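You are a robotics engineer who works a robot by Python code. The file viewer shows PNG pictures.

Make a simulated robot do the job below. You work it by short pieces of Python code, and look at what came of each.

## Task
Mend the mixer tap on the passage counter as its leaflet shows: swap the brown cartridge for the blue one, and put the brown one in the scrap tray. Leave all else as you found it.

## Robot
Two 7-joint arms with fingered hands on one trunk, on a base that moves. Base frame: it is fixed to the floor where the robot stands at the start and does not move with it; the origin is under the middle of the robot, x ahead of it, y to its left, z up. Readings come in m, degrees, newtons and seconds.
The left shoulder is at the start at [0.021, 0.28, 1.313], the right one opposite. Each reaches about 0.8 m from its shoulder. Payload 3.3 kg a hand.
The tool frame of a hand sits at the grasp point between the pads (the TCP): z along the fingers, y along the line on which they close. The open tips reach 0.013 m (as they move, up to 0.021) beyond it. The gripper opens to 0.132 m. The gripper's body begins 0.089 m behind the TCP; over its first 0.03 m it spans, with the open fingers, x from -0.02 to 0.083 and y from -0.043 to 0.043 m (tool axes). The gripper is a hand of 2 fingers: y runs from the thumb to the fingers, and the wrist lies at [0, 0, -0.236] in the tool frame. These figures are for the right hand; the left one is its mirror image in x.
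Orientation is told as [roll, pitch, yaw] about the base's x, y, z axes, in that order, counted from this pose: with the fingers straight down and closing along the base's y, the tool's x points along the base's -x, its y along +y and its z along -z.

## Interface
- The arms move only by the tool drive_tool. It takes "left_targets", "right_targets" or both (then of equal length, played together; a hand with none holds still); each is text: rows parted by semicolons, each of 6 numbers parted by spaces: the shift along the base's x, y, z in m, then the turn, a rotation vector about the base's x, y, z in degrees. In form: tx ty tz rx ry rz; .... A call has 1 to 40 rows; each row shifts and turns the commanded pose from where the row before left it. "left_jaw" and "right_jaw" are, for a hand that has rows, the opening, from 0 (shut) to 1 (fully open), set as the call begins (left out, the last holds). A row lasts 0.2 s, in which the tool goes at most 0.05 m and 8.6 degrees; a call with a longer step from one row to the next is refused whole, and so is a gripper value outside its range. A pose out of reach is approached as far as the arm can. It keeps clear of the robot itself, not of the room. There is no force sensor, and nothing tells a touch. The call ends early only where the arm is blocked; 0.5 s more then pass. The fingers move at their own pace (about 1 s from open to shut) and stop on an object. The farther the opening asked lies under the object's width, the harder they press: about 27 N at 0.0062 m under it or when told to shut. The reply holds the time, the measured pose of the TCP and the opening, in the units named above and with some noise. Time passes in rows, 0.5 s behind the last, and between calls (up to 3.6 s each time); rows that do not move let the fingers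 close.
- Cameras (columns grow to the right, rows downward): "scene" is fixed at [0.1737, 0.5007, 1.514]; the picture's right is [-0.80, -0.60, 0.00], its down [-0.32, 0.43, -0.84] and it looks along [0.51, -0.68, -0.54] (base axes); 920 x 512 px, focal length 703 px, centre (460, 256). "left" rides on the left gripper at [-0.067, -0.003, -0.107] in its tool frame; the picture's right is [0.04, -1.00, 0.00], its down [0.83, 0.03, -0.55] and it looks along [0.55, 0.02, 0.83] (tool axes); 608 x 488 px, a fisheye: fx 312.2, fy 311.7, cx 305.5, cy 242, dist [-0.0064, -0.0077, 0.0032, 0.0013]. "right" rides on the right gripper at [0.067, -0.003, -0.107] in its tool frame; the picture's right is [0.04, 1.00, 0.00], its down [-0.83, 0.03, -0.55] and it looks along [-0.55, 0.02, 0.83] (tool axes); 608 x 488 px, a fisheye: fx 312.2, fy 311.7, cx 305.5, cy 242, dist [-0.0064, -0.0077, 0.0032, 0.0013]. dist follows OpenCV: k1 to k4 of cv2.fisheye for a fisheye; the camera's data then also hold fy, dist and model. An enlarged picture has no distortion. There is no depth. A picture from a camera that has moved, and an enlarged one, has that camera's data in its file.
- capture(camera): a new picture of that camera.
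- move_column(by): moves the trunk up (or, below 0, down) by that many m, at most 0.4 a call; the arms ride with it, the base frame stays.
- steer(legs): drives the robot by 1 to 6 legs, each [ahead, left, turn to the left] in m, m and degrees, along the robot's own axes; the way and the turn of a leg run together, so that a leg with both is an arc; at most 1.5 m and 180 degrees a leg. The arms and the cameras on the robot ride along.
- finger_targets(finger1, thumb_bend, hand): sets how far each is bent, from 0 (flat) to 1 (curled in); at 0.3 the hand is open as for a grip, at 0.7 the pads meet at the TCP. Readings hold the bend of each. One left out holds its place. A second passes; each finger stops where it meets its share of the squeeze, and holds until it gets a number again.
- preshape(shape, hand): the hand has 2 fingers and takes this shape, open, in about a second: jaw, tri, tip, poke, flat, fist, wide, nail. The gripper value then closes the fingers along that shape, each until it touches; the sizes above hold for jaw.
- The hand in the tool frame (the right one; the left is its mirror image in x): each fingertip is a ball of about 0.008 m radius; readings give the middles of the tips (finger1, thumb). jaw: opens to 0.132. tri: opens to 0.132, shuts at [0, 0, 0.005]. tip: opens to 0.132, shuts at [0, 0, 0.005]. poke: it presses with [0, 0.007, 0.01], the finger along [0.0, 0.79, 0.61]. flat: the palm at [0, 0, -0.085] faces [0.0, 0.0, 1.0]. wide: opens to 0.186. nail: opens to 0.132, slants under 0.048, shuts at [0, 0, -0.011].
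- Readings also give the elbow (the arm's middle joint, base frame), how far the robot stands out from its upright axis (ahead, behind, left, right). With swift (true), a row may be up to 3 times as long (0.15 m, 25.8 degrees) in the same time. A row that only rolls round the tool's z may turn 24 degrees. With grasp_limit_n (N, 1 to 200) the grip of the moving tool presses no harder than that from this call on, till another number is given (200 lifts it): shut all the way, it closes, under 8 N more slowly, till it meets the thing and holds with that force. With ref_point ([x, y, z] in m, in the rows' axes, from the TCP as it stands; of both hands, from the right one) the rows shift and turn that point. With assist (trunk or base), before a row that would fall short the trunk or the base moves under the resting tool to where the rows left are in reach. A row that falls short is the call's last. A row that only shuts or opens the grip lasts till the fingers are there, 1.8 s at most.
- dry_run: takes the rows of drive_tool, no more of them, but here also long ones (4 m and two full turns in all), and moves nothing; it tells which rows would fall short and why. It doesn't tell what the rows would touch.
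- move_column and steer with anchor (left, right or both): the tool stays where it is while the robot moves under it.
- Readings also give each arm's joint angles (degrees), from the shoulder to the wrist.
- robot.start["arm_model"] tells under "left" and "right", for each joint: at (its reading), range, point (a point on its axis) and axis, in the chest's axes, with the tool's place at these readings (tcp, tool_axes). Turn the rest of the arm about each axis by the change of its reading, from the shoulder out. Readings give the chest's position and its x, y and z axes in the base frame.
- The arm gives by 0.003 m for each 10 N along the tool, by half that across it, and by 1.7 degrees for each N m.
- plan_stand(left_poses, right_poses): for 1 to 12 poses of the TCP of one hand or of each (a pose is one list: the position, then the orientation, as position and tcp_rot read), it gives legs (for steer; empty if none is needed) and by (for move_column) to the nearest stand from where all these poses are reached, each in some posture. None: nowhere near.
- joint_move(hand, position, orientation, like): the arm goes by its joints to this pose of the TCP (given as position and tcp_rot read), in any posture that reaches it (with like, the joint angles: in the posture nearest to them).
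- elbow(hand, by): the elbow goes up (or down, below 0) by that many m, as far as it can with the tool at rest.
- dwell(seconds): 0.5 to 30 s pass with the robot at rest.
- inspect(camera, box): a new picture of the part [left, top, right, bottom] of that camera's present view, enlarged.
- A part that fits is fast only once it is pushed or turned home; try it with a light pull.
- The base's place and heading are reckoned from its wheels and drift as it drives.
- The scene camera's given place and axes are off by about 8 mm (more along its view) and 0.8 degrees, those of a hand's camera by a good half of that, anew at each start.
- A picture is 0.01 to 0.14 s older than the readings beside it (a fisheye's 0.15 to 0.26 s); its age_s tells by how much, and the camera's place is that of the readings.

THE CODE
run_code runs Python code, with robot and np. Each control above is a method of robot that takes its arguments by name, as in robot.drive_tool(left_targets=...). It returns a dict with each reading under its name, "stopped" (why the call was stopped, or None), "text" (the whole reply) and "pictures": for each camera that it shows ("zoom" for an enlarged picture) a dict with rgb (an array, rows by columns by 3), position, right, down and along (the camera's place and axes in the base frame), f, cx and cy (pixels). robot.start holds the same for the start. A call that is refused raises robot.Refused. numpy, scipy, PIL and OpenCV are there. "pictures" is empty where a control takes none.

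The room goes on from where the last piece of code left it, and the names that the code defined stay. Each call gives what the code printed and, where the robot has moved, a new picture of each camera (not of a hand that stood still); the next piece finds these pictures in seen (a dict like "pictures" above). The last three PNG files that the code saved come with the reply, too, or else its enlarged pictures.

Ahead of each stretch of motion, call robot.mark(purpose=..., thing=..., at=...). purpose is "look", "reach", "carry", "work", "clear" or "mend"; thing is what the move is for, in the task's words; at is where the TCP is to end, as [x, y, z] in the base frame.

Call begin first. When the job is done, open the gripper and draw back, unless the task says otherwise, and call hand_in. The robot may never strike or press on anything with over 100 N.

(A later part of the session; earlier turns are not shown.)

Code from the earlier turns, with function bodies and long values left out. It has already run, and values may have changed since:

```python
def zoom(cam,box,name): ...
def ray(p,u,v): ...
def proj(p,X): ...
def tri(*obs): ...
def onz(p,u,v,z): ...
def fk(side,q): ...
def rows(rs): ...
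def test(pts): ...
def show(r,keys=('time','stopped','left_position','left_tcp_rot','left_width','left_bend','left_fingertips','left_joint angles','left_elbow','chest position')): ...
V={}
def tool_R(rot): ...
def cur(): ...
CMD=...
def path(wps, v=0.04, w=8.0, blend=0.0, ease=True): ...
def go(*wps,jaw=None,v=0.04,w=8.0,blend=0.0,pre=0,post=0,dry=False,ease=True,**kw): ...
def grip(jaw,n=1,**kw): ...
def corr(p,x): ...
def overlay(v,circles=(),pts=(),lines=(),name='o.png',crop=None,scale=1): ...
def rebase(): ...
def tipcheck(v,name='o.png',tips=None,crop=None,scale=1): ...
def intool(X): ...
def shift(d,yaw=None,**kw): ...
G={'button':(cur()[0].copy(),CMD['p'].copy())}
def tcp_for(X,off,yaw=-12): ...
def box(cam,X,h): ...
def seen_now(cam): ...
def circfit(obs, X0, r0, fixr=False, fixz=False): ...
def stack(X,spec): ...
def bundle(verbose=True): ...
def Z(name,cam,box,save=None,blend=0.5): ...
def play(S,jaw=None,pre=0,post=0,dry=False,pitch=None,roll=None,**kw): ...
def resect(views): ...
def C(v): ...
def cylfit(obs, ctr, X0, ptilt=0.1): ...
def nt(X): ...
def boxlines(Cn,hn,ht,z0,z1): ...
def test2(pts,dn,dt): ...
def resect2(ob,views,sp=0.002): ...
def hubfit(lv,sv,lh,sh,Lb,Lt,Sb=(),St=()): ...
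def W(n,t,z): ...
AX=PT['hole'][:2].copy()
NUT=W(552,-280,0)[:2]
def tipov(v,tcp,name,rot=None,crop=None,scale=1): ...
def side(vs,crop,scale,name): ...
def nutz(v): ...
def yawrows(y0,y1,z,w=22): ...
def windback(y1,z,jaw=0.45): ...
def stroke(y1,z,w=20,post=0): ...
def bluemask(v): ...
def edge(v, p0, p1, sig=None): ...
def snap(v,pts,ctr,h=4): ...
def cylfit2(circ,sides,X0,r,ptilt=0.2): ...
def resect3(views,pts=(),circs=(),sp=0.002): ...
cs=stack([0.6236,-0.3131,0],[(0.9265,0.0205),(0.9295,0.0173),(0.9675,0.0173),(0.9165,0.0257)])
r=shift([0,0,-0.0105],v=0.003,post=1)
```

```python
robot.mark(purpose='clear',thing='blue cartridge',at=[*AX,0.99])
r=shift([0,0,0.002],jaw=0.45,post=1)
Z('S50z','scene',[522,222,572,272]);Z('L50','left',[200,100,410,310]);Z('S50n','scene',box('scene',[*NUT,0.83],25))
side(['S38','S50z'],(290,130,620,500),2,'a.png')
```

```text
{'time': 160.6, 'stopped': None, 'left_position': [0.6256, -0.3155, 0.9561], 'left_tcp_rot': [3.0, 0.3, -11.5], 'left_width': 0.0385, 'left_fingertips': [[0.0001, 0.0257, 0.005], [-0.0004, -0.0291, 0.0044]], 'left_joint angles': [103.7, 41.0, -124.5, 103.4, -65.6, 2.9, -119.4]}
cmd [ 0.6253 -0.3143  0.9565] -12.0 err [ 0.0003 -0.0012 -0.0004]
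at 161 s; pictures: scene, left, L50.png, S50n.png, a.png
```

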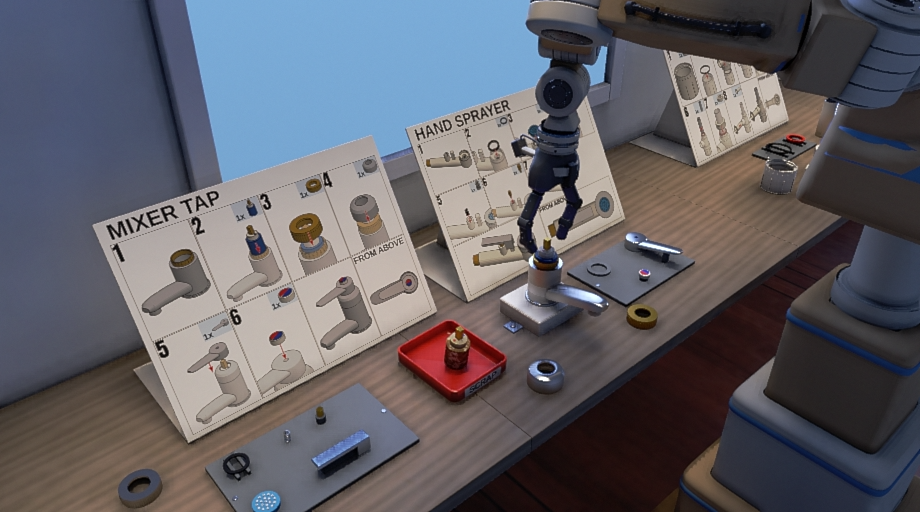

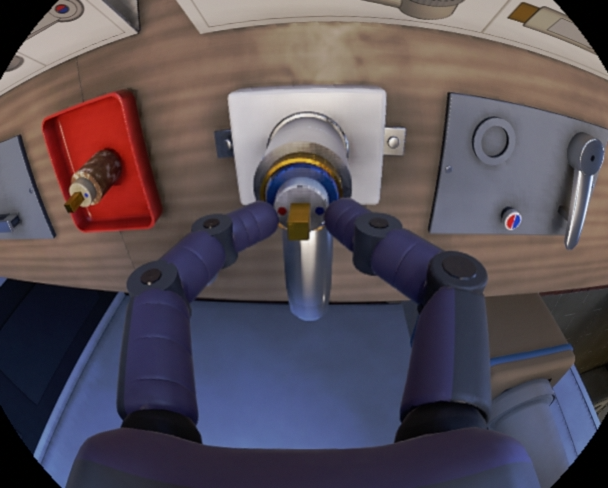

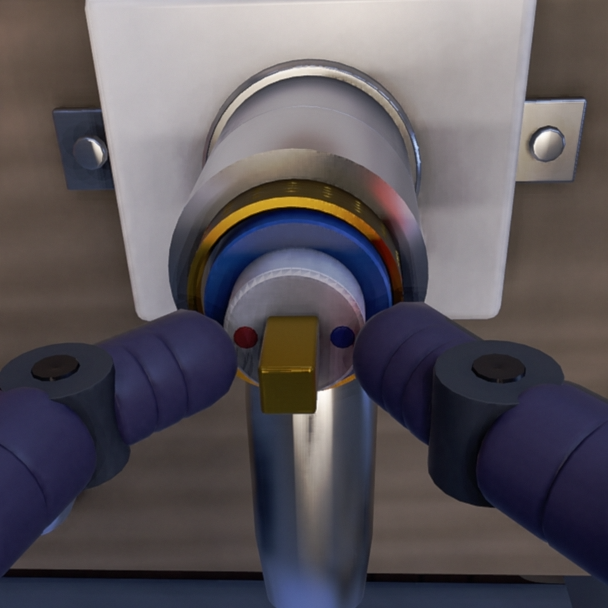

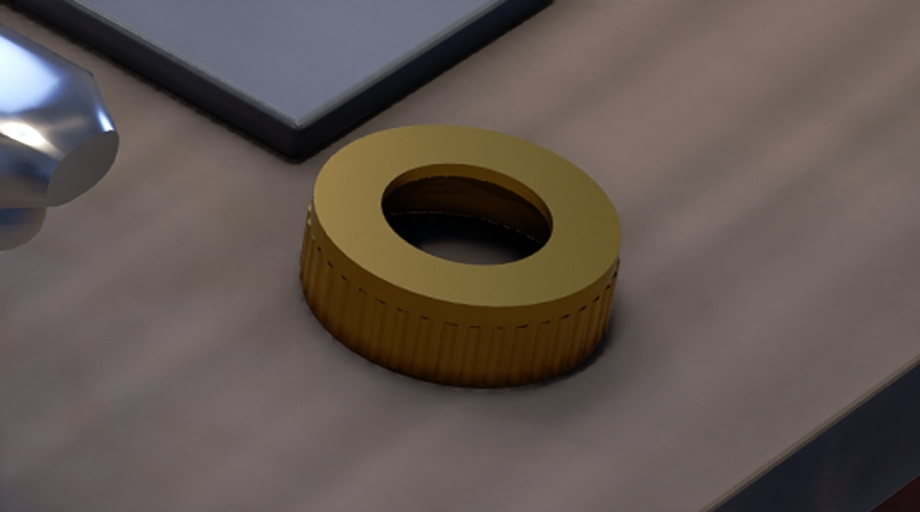

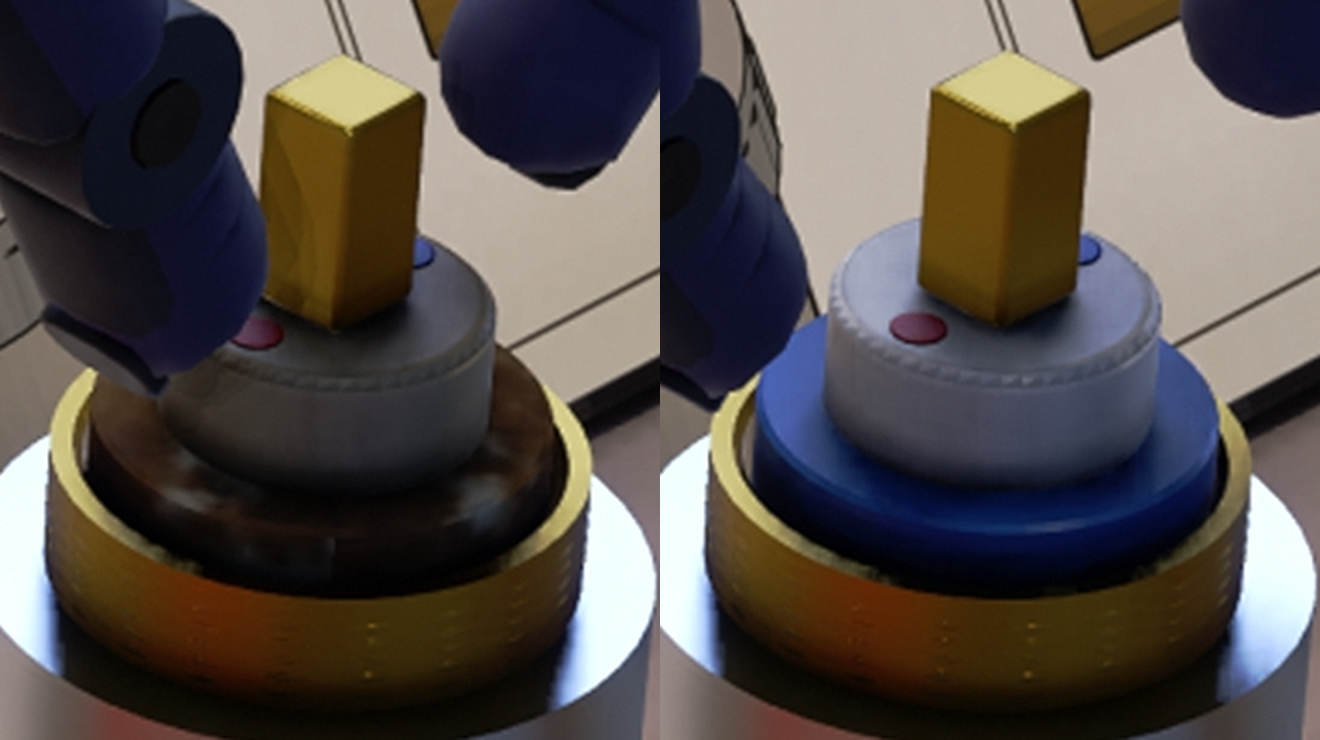

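```python
NP,e=tri((C('S50n'),467,214.5),(C('L37'),294,309));print(NP,e,onz(C('S50n'),467,214.5,0.8365))
tgt=G['nutrest']+W(0.8,0,0.8);print(tgt)
robot.mark(purpose='reach',thing='nut of the mixer tap',at=list(tgt))
p=CMD['p']
r=go((p[0],p[1],0.995,-5),(0.53,-0.365,0.99,110),(tgt[0],tgt[1],0.93,168),(tgt[0],tgt[1],0.86,168),(*tgt,168),blend=0.025,v=0.035,roll=0,pitch=0,post=2)
Z('L51','left',[200,120,410,330]);Z('S51','scene',box('scene',[*NUT,0.83],25))
```

```text
[ 0.4833 -0.3875  0.8365] [0.0003, 0.0003] [ 0.4836 -0.3877  0.8365]
[ 0.4839 -0.3871  0.8363]
{'time': 166.6, 'stopped': None, 'left_position': [0.4853, -0.3874, 0.8359], 'left_tcp_rot': [0.1, -0.1, 168.3], 'left_width': 0.0595, 'left_fingertips': [[0.0001, 0.0377, 0.005], [0.0, -0.0372, 0.0043]], 'left_joint angles': [76.7, 32.0, -119.9, 116.7, -60.4, -26.5, 81.0]}
cmd [ 0.4839 -0.3871  0.8363] 168.0 err [ 0.0014 -0.0003 -0.0004]
at 167 s; pictures: scene, left, L51.png, S51.png
```

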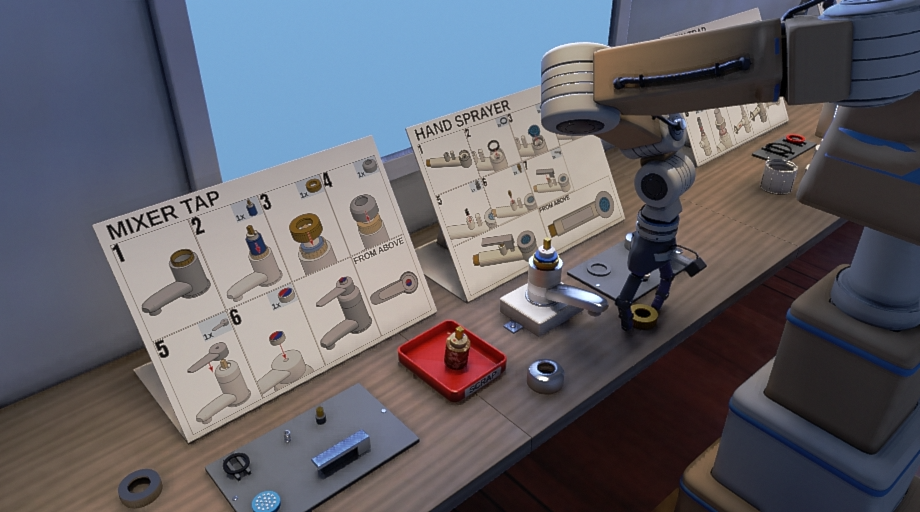

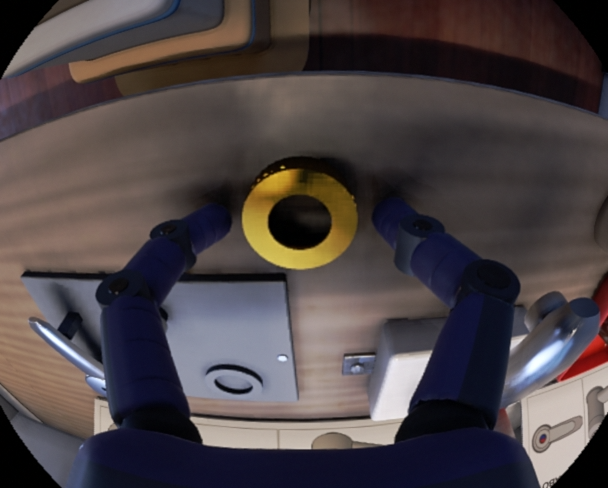

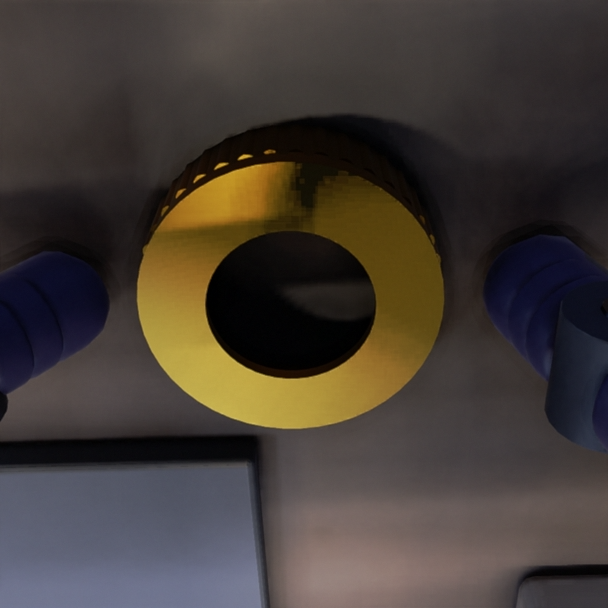

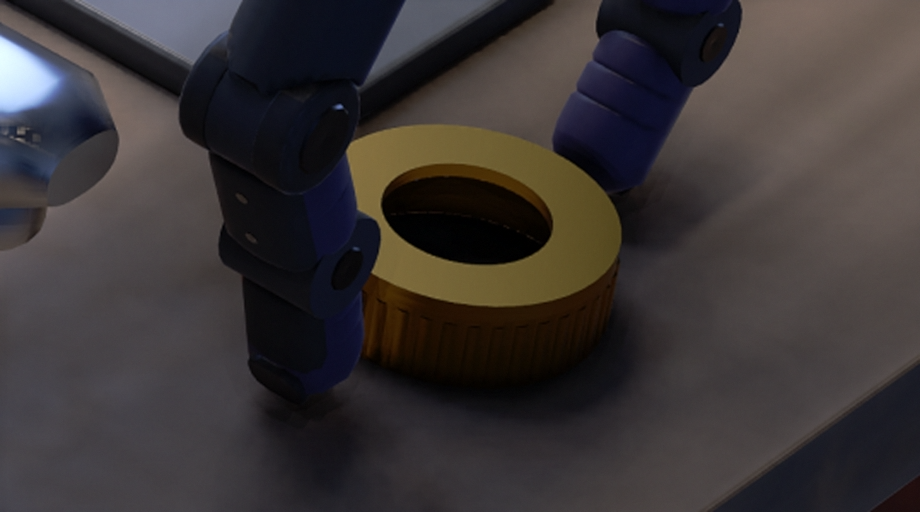

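```python
r=grip(0,grasp_limit_n=30)
Z('L52','left',[200,120,410,330])
robot.mark(purpose='carry',thing='nut of the mixer tap',at=[*AX,0.939])
p=CMD['p']
r=go((p[0],p[1],0.93,172),(0.53,-0.365,0.992,215),(*AX,0.995,275),(*AX,0.976,275),blend=0.025,v=0.035,post=2)
Z('L53','left',[200,100,410,310]);Z('S53','scene',[515,205,585,275])
```

```text
{'time': 168.2, 'stopped': None, 'left_position': [0.4855, -0.3874, 0.836], 'left_tcp_rot': [0.1, -0.1, 168.3], 'left_width': 0.0416, 'left_fingertips': [[0.0001, 0.0277, 0.0048], [0.0001, -0.0279, 0.0042]], 'left_joint angles': [76.7, 32.1, -119.9, 116.7, -60.4, -26.5, 81.0]}
cmd [ 0.4839 -0.3871  0.8363] 168.0 err [ 0.0016 -0.0003 -0.0003]
{'time': 172.1, 'stopped': None, 'left_position': [0.6236, -0.3124, 0.9758], 'left_tcp_rot': [0.4, 0.2, -84.8], 'left_width': 0.0413, 'left_fingertips': [[0.0001, 0.0277, 0.0048], [0.0001, -0.0279, 0.0042]], 'left_joint angles': [104.4, 46.4, -118.3, 106.1, -70.1, 3.8, 165.4]}
cmd [ 0.6233 -0.313   0.976 ] 275.0 err [ 0.0003  0.0006 -0.0002]
at 172 s; pictures: scene, left, L52.png, L53.png, S53.png
```

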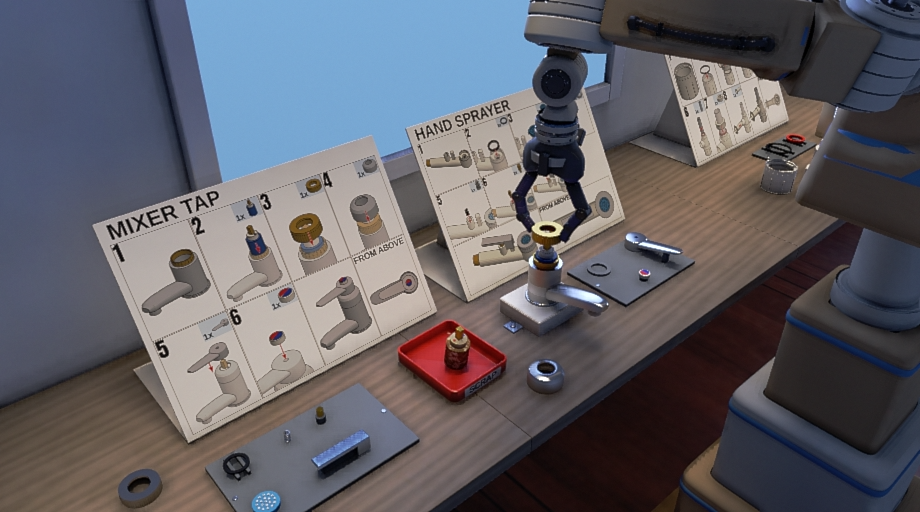

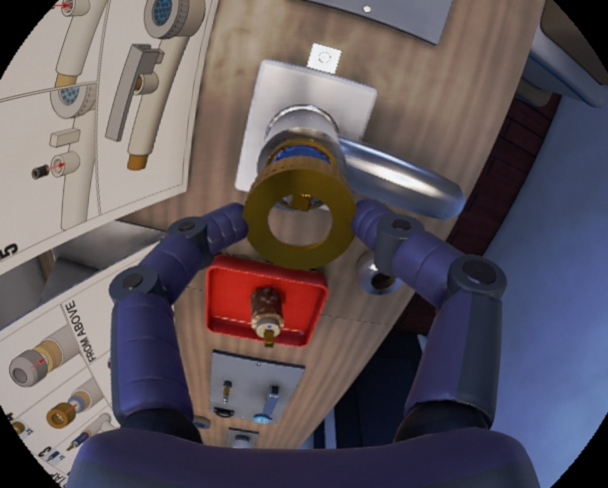

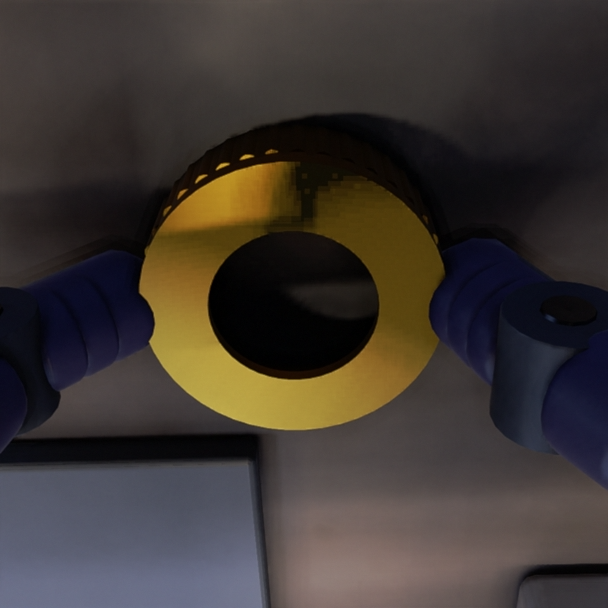

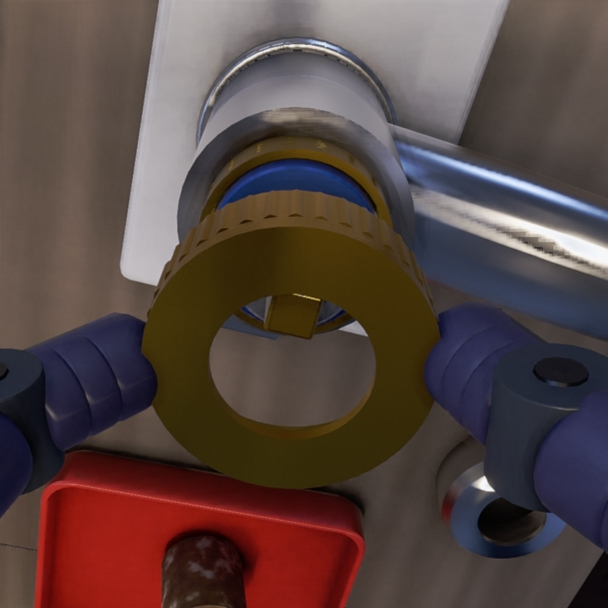

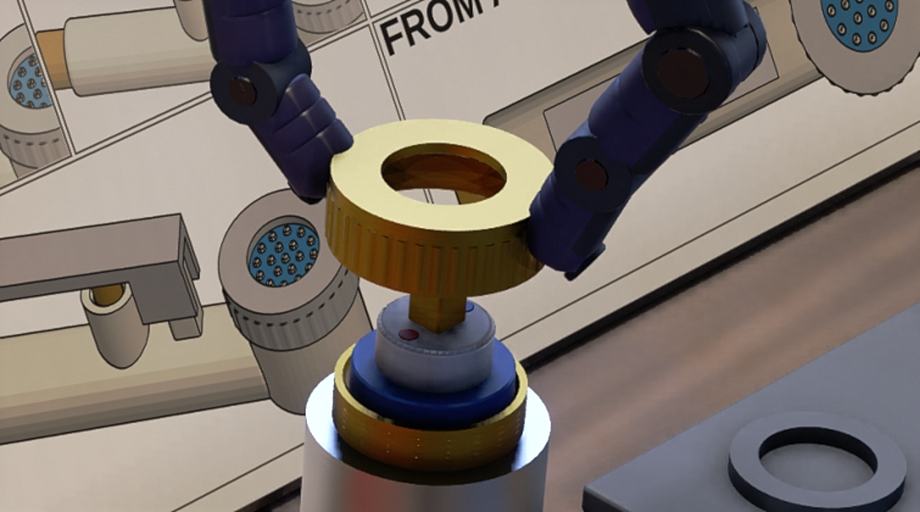

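```python
r=go((*AX,0.9475,275),v=0.01,post=2)
Z('L54','left',[200,120,410,330]);Z('S54','scene',[522,222,572,272])
AX2=np.array([0.6236,-0.3131])
overlay('S54',stack([*AX2,0],[(0.948,0.0233),(0.948,0.013),(0.933,0.0236),(0.9165,0.0257)]),name='S54.png')
```

```text
{'time': 173.6, 'stopped': None, 'left_position': [0.6243, -0.3131, 0.9489], 'left_tcp_rot': [0.4, 0.2, -84.8], 'left_width': 0.0413, 'left_fingertips': [[0.0001, 0.0277, 0.0048], [0.0001, -0.0279, 0.0042]], 'left_joint angles': [100.0, 45.6, -118.9, 103.8, -67.1, 0.9, 164.1]}
cmd [ 0.6233 -0.313   0.9475] 275.0 err [ 0.001  -0.0001  0.0014]
at 174 s; pictures: scene, left, L54.png, S54.png
```

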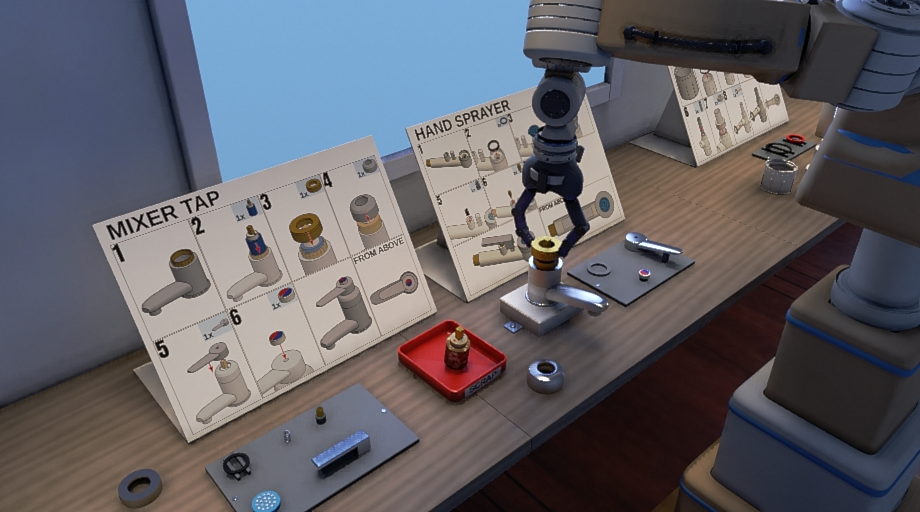

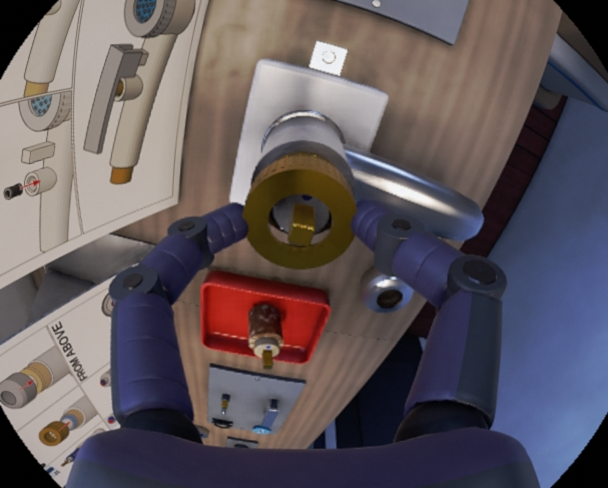

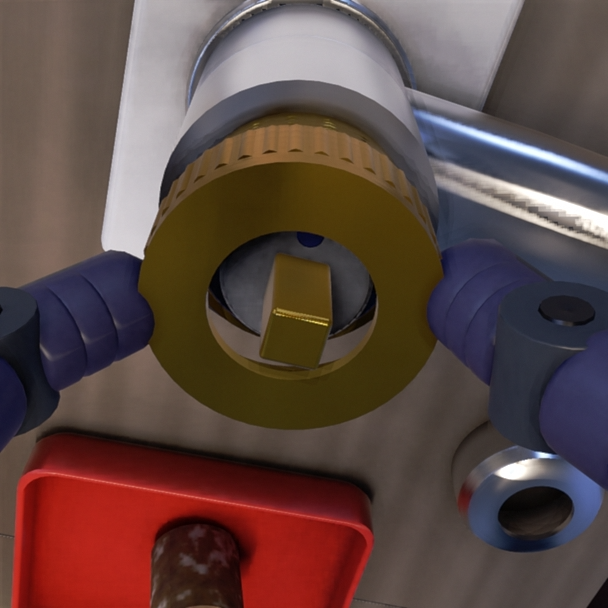

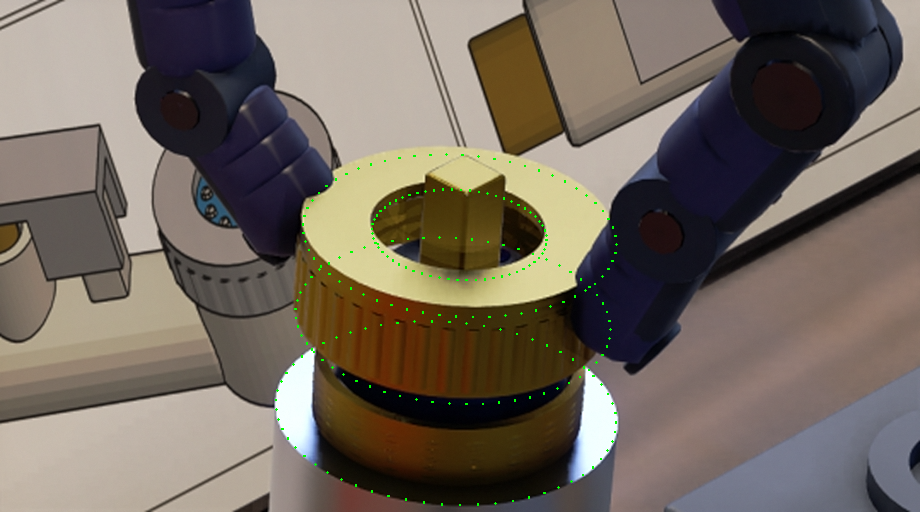

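```python
d=resect3(['L54'],[],[('L54',np.array([*AX2,0.9165]),0.0257,snap('L54',[(300,80),(220,103),(385,108),(170,165),(428,170),(160,205),(438,215)],(299,220)))])
A=tri((C('L54'),296.5,340),(C('S54'),464,173));print('stem',A,1000*nt(A[0]-[*AX2,0.958]))
hl=snap('L54',[(207,305),(378,305),(292,232),(292,379),(232,253),(352,253),(232,357),(352,357)],(292.5,305))
hs=snap('S54',[(371,222),(544,232),(457,181),(457,271),(400,190),(515,195)],(457.5,226))
N=circfit([('L54',0,0,hl),('S54',0,0,hs)],[*AX,0.949],0.013);print(N,1000*nt(N[0][:3]-[*AX2,0.9335]))
```

```text
resect world shift [ 0.0001  0.0004 -0.0008] [ 0.0013 -0.0009 -0.0001] [ 0.   0.1  0.1 -0.5 -0.4  0.4  0.3]
stem (array([ 0.6237, -0.3138,  0.9582]), [0.0001, 0.0001]) [ 0.2765 -0.6594  0.1808]
(array([ 0.6243, -0.3135,  0.949 ,  0.0129]), array([-0.18, -0.27,  0.14,  0.19,  0.19,  0.09,  0.23,  0.07, -0.06,  0.21, -0.67, -0.32,  0.18,  0.21, -0.  ,  0.  ])) [ 0.7757 -0.2146 15.5313]
at 174 s; pictures: none, as the robot has not moved
```

```python
p=CMD['p']+W(-0.7,-0.1,0)
r=go((p[0],p[1],0.9455,275),(p[0],p[1],0.9352,275),v=0.003,post=1,ease=False)
def nuttop(v,name=None):
    # height of the nut's top from its front top edge in the scene view
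    c=C(v);g=V[v]['rgb'].astype(float);best=None
    from scipy.ndimage import map_coordinates
    lum=g.mean(2);zs=np.arange(0.931,0.950,0.0001);sc=[]
    ang=np.radians(np.arange(85,150,5))
    for z in zs:
        P=np.array([proj(c,[AX2[0]+0.0233*np.cos(a),AX2[1]+0.0233*np.sin(a),z]) for a in ang])
        sc.append(np.median(map_coordinates(lum,[P[:,1]-2,P[:,0]],order=1)-map_coordinates(lum,[P[:,1]+2,P[:,0]],order=1)))
    return round(1000*(zs[int(np.argmax(sc))]-0.9335),2),round(max(sc))
Z('S55','scene',[522,232,572,282]);Z('L55','left',[200,120,410,330])
print([ (v,nuttop(v)) for v in ('S28b','S31','S32','S34','S35','S54','S55')])
```

```text
{'time': 174.9, 'stopped': None, 'left_position': [0.6234, -0.3124, 0.9372], 'left_tcp_rot': [0.4, 0.2, -84.8], 'left_width': 0.0413, 'left_fingertips': [[0.0001, 0.0277, 0.0048], [0.0001, -0.0279, 0.0042]], 'left_joint angles': [98.2, 45.3, -119.1, 103.0, -65.9, -0.4, 163.6]}
cmd [ 0.6226 -0.313   0.9352] 275.0 err [0.0008 0.0006 0.002 ]
[('S28b', (np.float64(-0.2), 84)), ('S31', (np.float64(1.1), 89)), ('S32', (np.float64(2.4), 103)), ('S34', (np.float64(3.7), 111)), ('S35', (np.float64(9.6), 117)), ('S54', (np.float64(16.3), 149)), ('S55', (np.float64(4.2), 118))]
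at 175 s; pictures: scene, left, S55.png, L55.png
```

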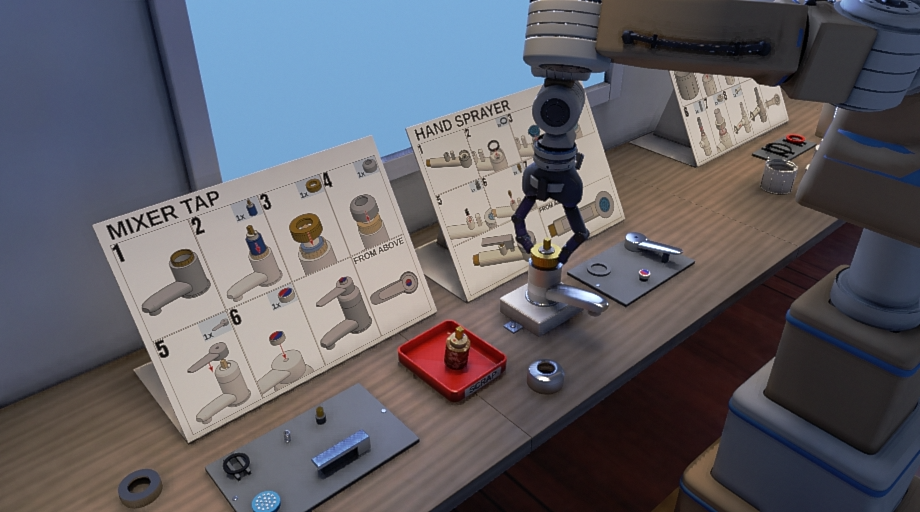

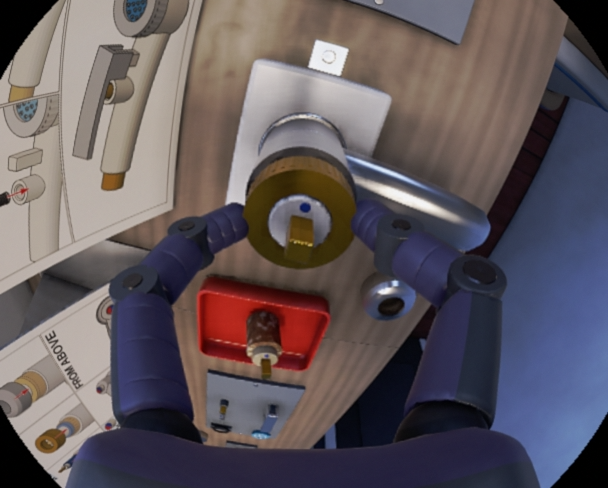

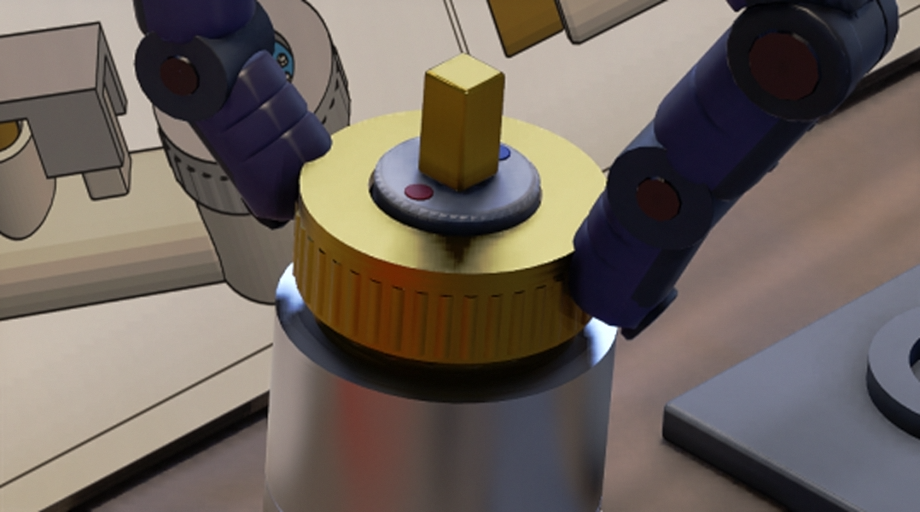

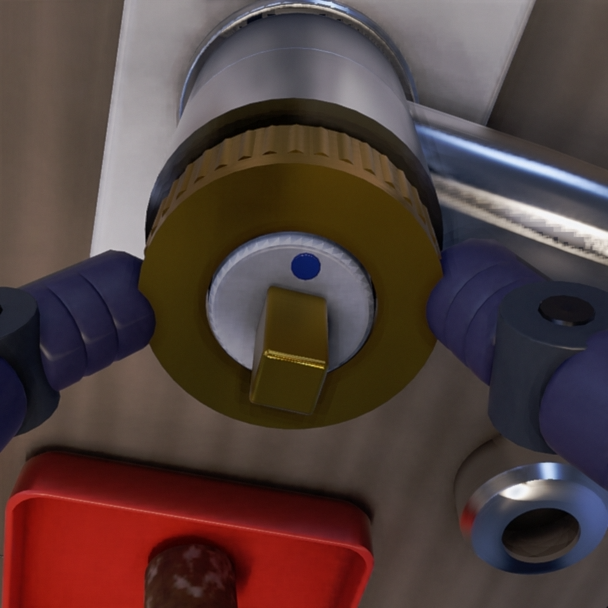

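```python
robot.mark(purpose='work',thing='nut of the mixer tap',at=[*AX,0.9315])
CMD0=CMD['p'].copy()
S=[np.r_[0.6230,-0.3130,0.9335,275]];CMD['p']=S[0][:3].copy();S+=yawrows(275,-50,0.9335,18);CMD['p']=CMD0
r=play(np.array(S))
Z('S56','scene',[522,232,572,282]);print(nuttop('S56'))
```

```text
{'time': 179.5, 'stopped': None, 'left_position': [0.6238, -0.312, 0.9351], 'left_tcp_rot': [0.1, 0.3, -49.8], 'left_width': 0.0417, 'left_fingertips': [[0.0002, 0.0279, 0.0045], [0.0001, -0.0279, 0.0042]], 'left_joint angles': [104.0, 42.0, -130.3, 103.4, -57.8, 2.8, -159.1]}
cmd [ 0.623  -0.313   0.9335] -50.0 err [0.0008 0.001  0.0016]
(np.float64(2.8), 113)
at 179 s; pictures: scene, left, S56.png
```

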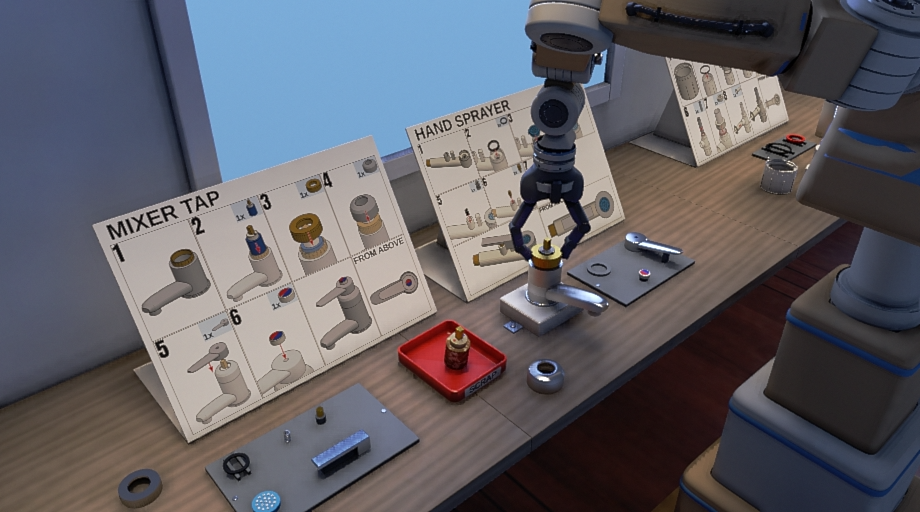

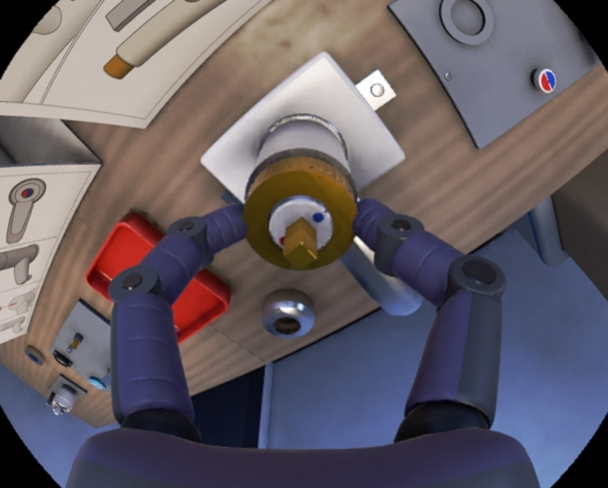

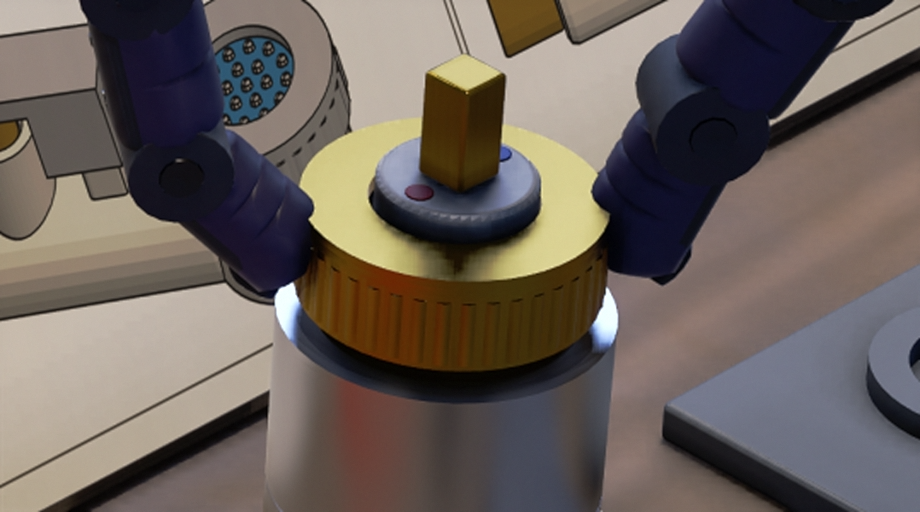

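```python
for zg in (0.9340,0.9327):
    r=windback(275,zg);r=grip(0);r=stroke(-50,zg-0.0012)
    Z('S57','scene',[522,232,572,282]);print('nut',nuttop('S57'))
    if r['stopped'] or abs(r['left_tcp_rot'][2]+50)>3: break
Z('L57','left',[200,120,410,330])
```

```text
{'time': 184.0, 'stopped': None, 'left_position': [0.6233, -0.3121, 0.9349], 'left_tcp_rot': [-0.1, 0.1, -84.6], 'left_width': 0.0584, 'left_fingertips': [[-0.0002, 0.0366, 0.0058], [-0.0003, -0.038, 0.0046]], 'left_joint angles': [90.0, 47.4, -105.9, 100.8, -74.2, -3.4, 160.4]}
cmd [ 0.623 -0.313  0.934] 275.0 err [0.0003 0.0009 0.0009]
{'time': 185.1, 'stopped': None, 'left_position': [0.6236, -0.3125, 0.934], 'left_tcp_rot': [-0.1, 0.2, -84.9], 'left_width': 0.0399, 'left_fingertips': [[-0.0003, 0.0281, 0.0047], [-0.0004, -0.0291, 0.0044]], 'left_joint angles': [89.9, 47.4, -106.0, 100.8, -74.1, -3.4, 160.0]}
cmd [ 0.623 -0.313  0.934] 275.0 err [0.0006 0.0005 0.    ]
{'time': 190.1, 'stopped': None, 'left_position': [0.6228, -0.3122, 0.9324], 'left_tcp_rot': [0.1, -0.2, -49.7], 'left_width': 0.0399, 'left_fingertips': [[-0.0003, 0.0281, 0.0047], [0.0001, -0.0284, 0.0037]], 'left_joint angles': [104.9, 42.6, -129.9, 104.2, -58.5, 3.1, -158.9]}
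cmd [ 0.623  -0.313   0.9328] -50.0 err [-0.0002  0.0008 -0.0004]
nut (np.float64(1.6), 112)
{'time': 194.7, 'stopped': None, 'left_position': [0.6222, -0.3133, 0.9353], 'left_tcp_rot': [0.0, 0.0, -84.7], 'left_width': 0.0593, 'left_fingertips': [[-0.0007, 0.0376, 0.0061], [0.0, -0.0383, 0.0055]], 'left_joint angles': [90.1, 47.6, -104.9, 101.4, -75.2, -3.2, 160.8]}
cmd [ 0.623  -0.313   0.9327] 275.0 err [-0.0008 -0.0003  0.0026]
{'time': 196.1, 'stopped': None, 'left_position': [0.6225, -0.3133, 0.935], 'left_tcp_rot': [-0.1, 0.1, -84.9], 'left_width': 0.0399, 'left_fingertips': [[0.0001, 0.0272, 0.0048], [-0.0003, -0.0267, 0.0031]], 'left_joint angles': [90.1, 47.6, -105.0, 101.4, -75.1, -3.2, 160.5]}
cmd [ 0.623  -0.313   0.9327] 275.0 err [-0.0005 -0.0003  0.0023]
{'time': 200.4, 'stopped': None, 'left_position': [0.6233, -0.3129, 0.9331], 'left_tcp_rot': [0.2, 0.1, -50.2], 'left_width': 0.0396, 'left_fingertips': [[0.0001, 0.0272, 0.0048], [-0.0003, -0.0267, 0.0031]], 'left_joint angles': [103.7, 42.7, -128.2, 103.7, -59.7, 2.6, -159.7]}
cmd [ 0.623  -0.313   0.9315] -50.0 err [0.0003 0.0001 0.0016]
nut (np.float64(0.2), 110)
at 200 s; pictures: scene, S57.png, L57.png
```

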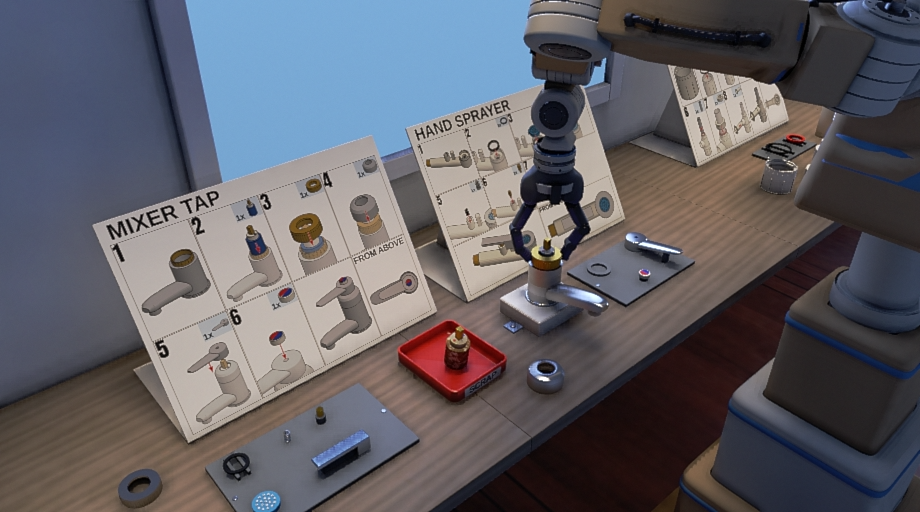

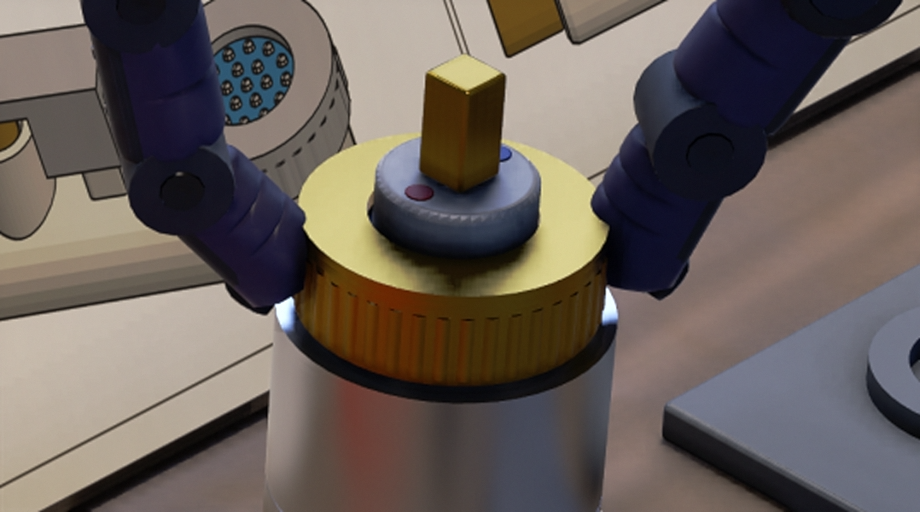

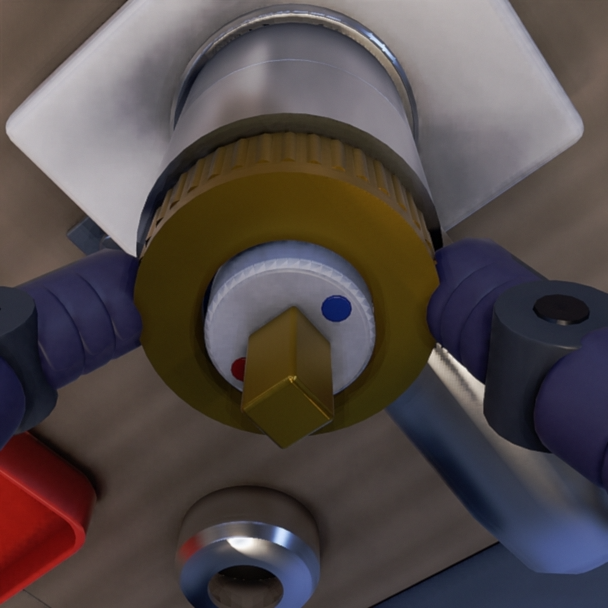

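```python
r=windback(120,0.9318);r=grip(0)
Z('L58a','left',[240,140,370,220])
r=stroke(15,0.9310,w=12,post=1)
Z('S58','scene',[522,232,572,282]);Z('L58b','left',[240,140,370,220]);print('nut',nuttop('S58'))
side(['L58a','L58b'],(0,100,608,400),1,'a.png')
```

```text
{'time': 203.6, 'stopped': None, 'left_position': [0.6225, -0.3147, 0.9332], 'left_tcp_rot': [0.2, 0.2, 120.4], 'left_width': 0.0595, 'left_fingertips': [[0.001, 0.0379, 0.0048], [-0.0001, -0.0378, 0.0047]], 'left_joint angles': [90.5, 47.4, -107.2, 100.8, -72.8, -3.1, 5.3]}
cmd [ 0.623  -0.313   0.9318] 120.0 err [-0.0005 -0.0017  0.0014]
{'time': 205.1, 'stopped': None, 'left_position': [0.6227, -0.3144, 0.9327], 'left_tcp_rot': [0.2, 0.3, 119.9], 'left_width': 0.0419, 'left_fingertips': [[0.0, 0.0285, 0.005], [-0.0006, -0.0281, 0.0042]], 'left_joint angles': [90.4, 47.4, -107.3, 100.8, -72.7, -3.1, 5.0]}
cmd [ 0.623  -0.313   0.9318] 120.0 err [-0.0003 -0.0014  0.0009]
{'time': 207.8, 'stopped': None, 'left_position': [0.6243, -0.3136, 0.9322], 'left_tcp_rot': [0.1, 0.2, 15.2], 'left_width': 0.0414, 'left_fingertips': [[0.0, 0.0285, 0.005], [-0.0006, -0.0281, 0.0042]], 'left_joint angles': [98.5, 44.7, -120.9, 101.9, -64.3, 0.8, -96.9]}
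cmd [ 0.623 -0.313  0.931] 15.0 err [ 0.0013 -0.0006  0.0012]
nut (np.float64(14.3), 11)
at 208 s; pictures: scene, left, S58.png, L58b.png, a.png
```

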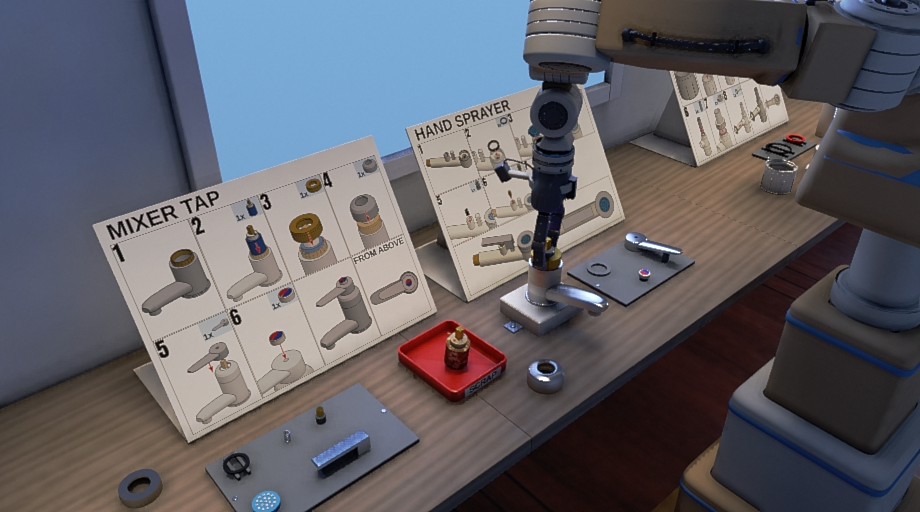

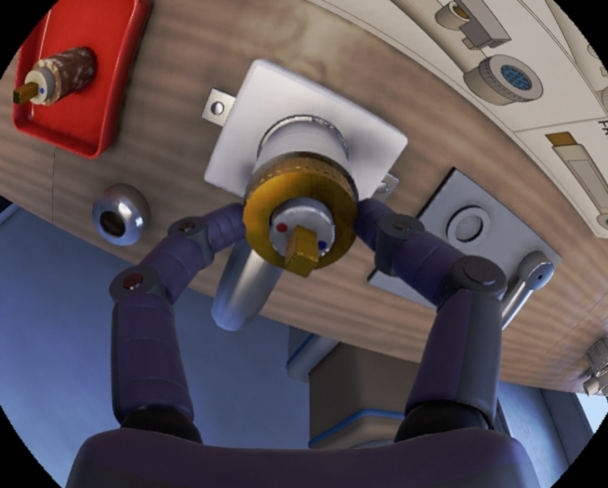

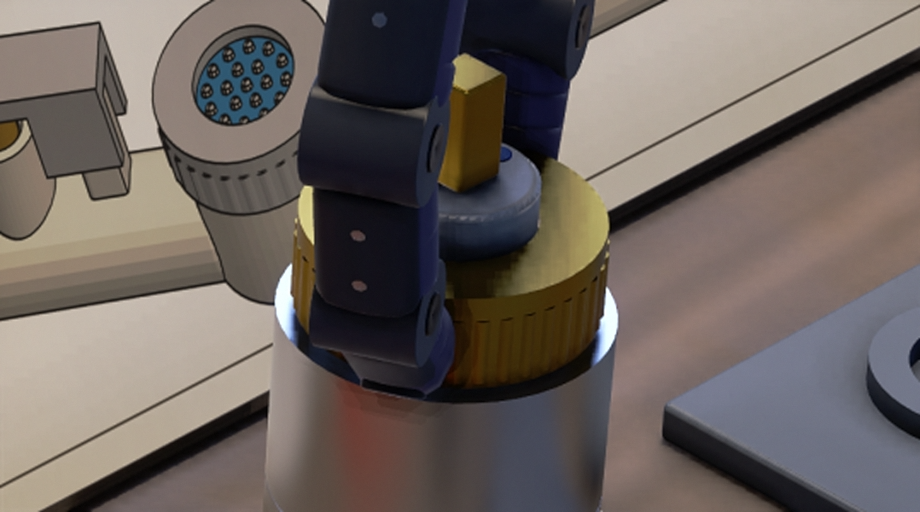

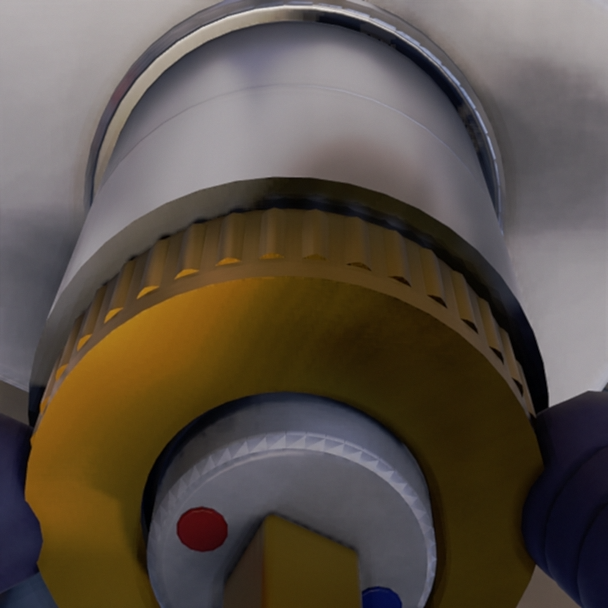

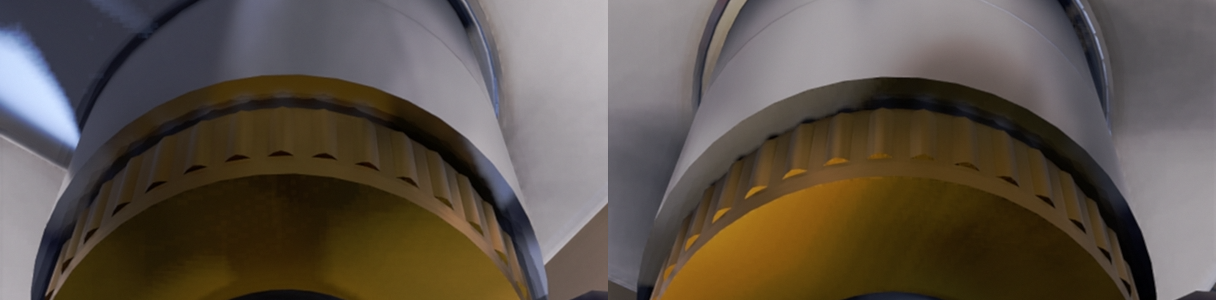

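```python
r=shift([0,0,0],yaw=3.75,w=4,post=2)
Z('S59','scene',[522,232,572,282]);Z('L59b','left',[240,140,370,220])
side(['L58a','L58b','L59b'],(150,170,450,330),1.4,'a.png');side(['S28b','S58','S59'],(450,250,630,410),2.4,'b.png')
```

```text
{'time': 209.2, 'stopped': None, 'left_position': [0.6243, -0.3136, 0.9323], 'left_tcp_rot': [0.4, 0.2, 3.8], 'left_width': 0.0414, 'left_fingertips': [[0.0, 0.0285, 0.005], [-0.0006, -0.0281, 0.0042]], 'left_joint angles': [99.2, 44.0, -122.0, 102.1, -63.8, 0.8, -107.7]}
cmd [ 0.623 -0.313  0.931] 3.75 err [ 0.0013 -0.0006  0.0013]
at 209 s; pictures: scene, left, L59b.png, a.png, b.png
```

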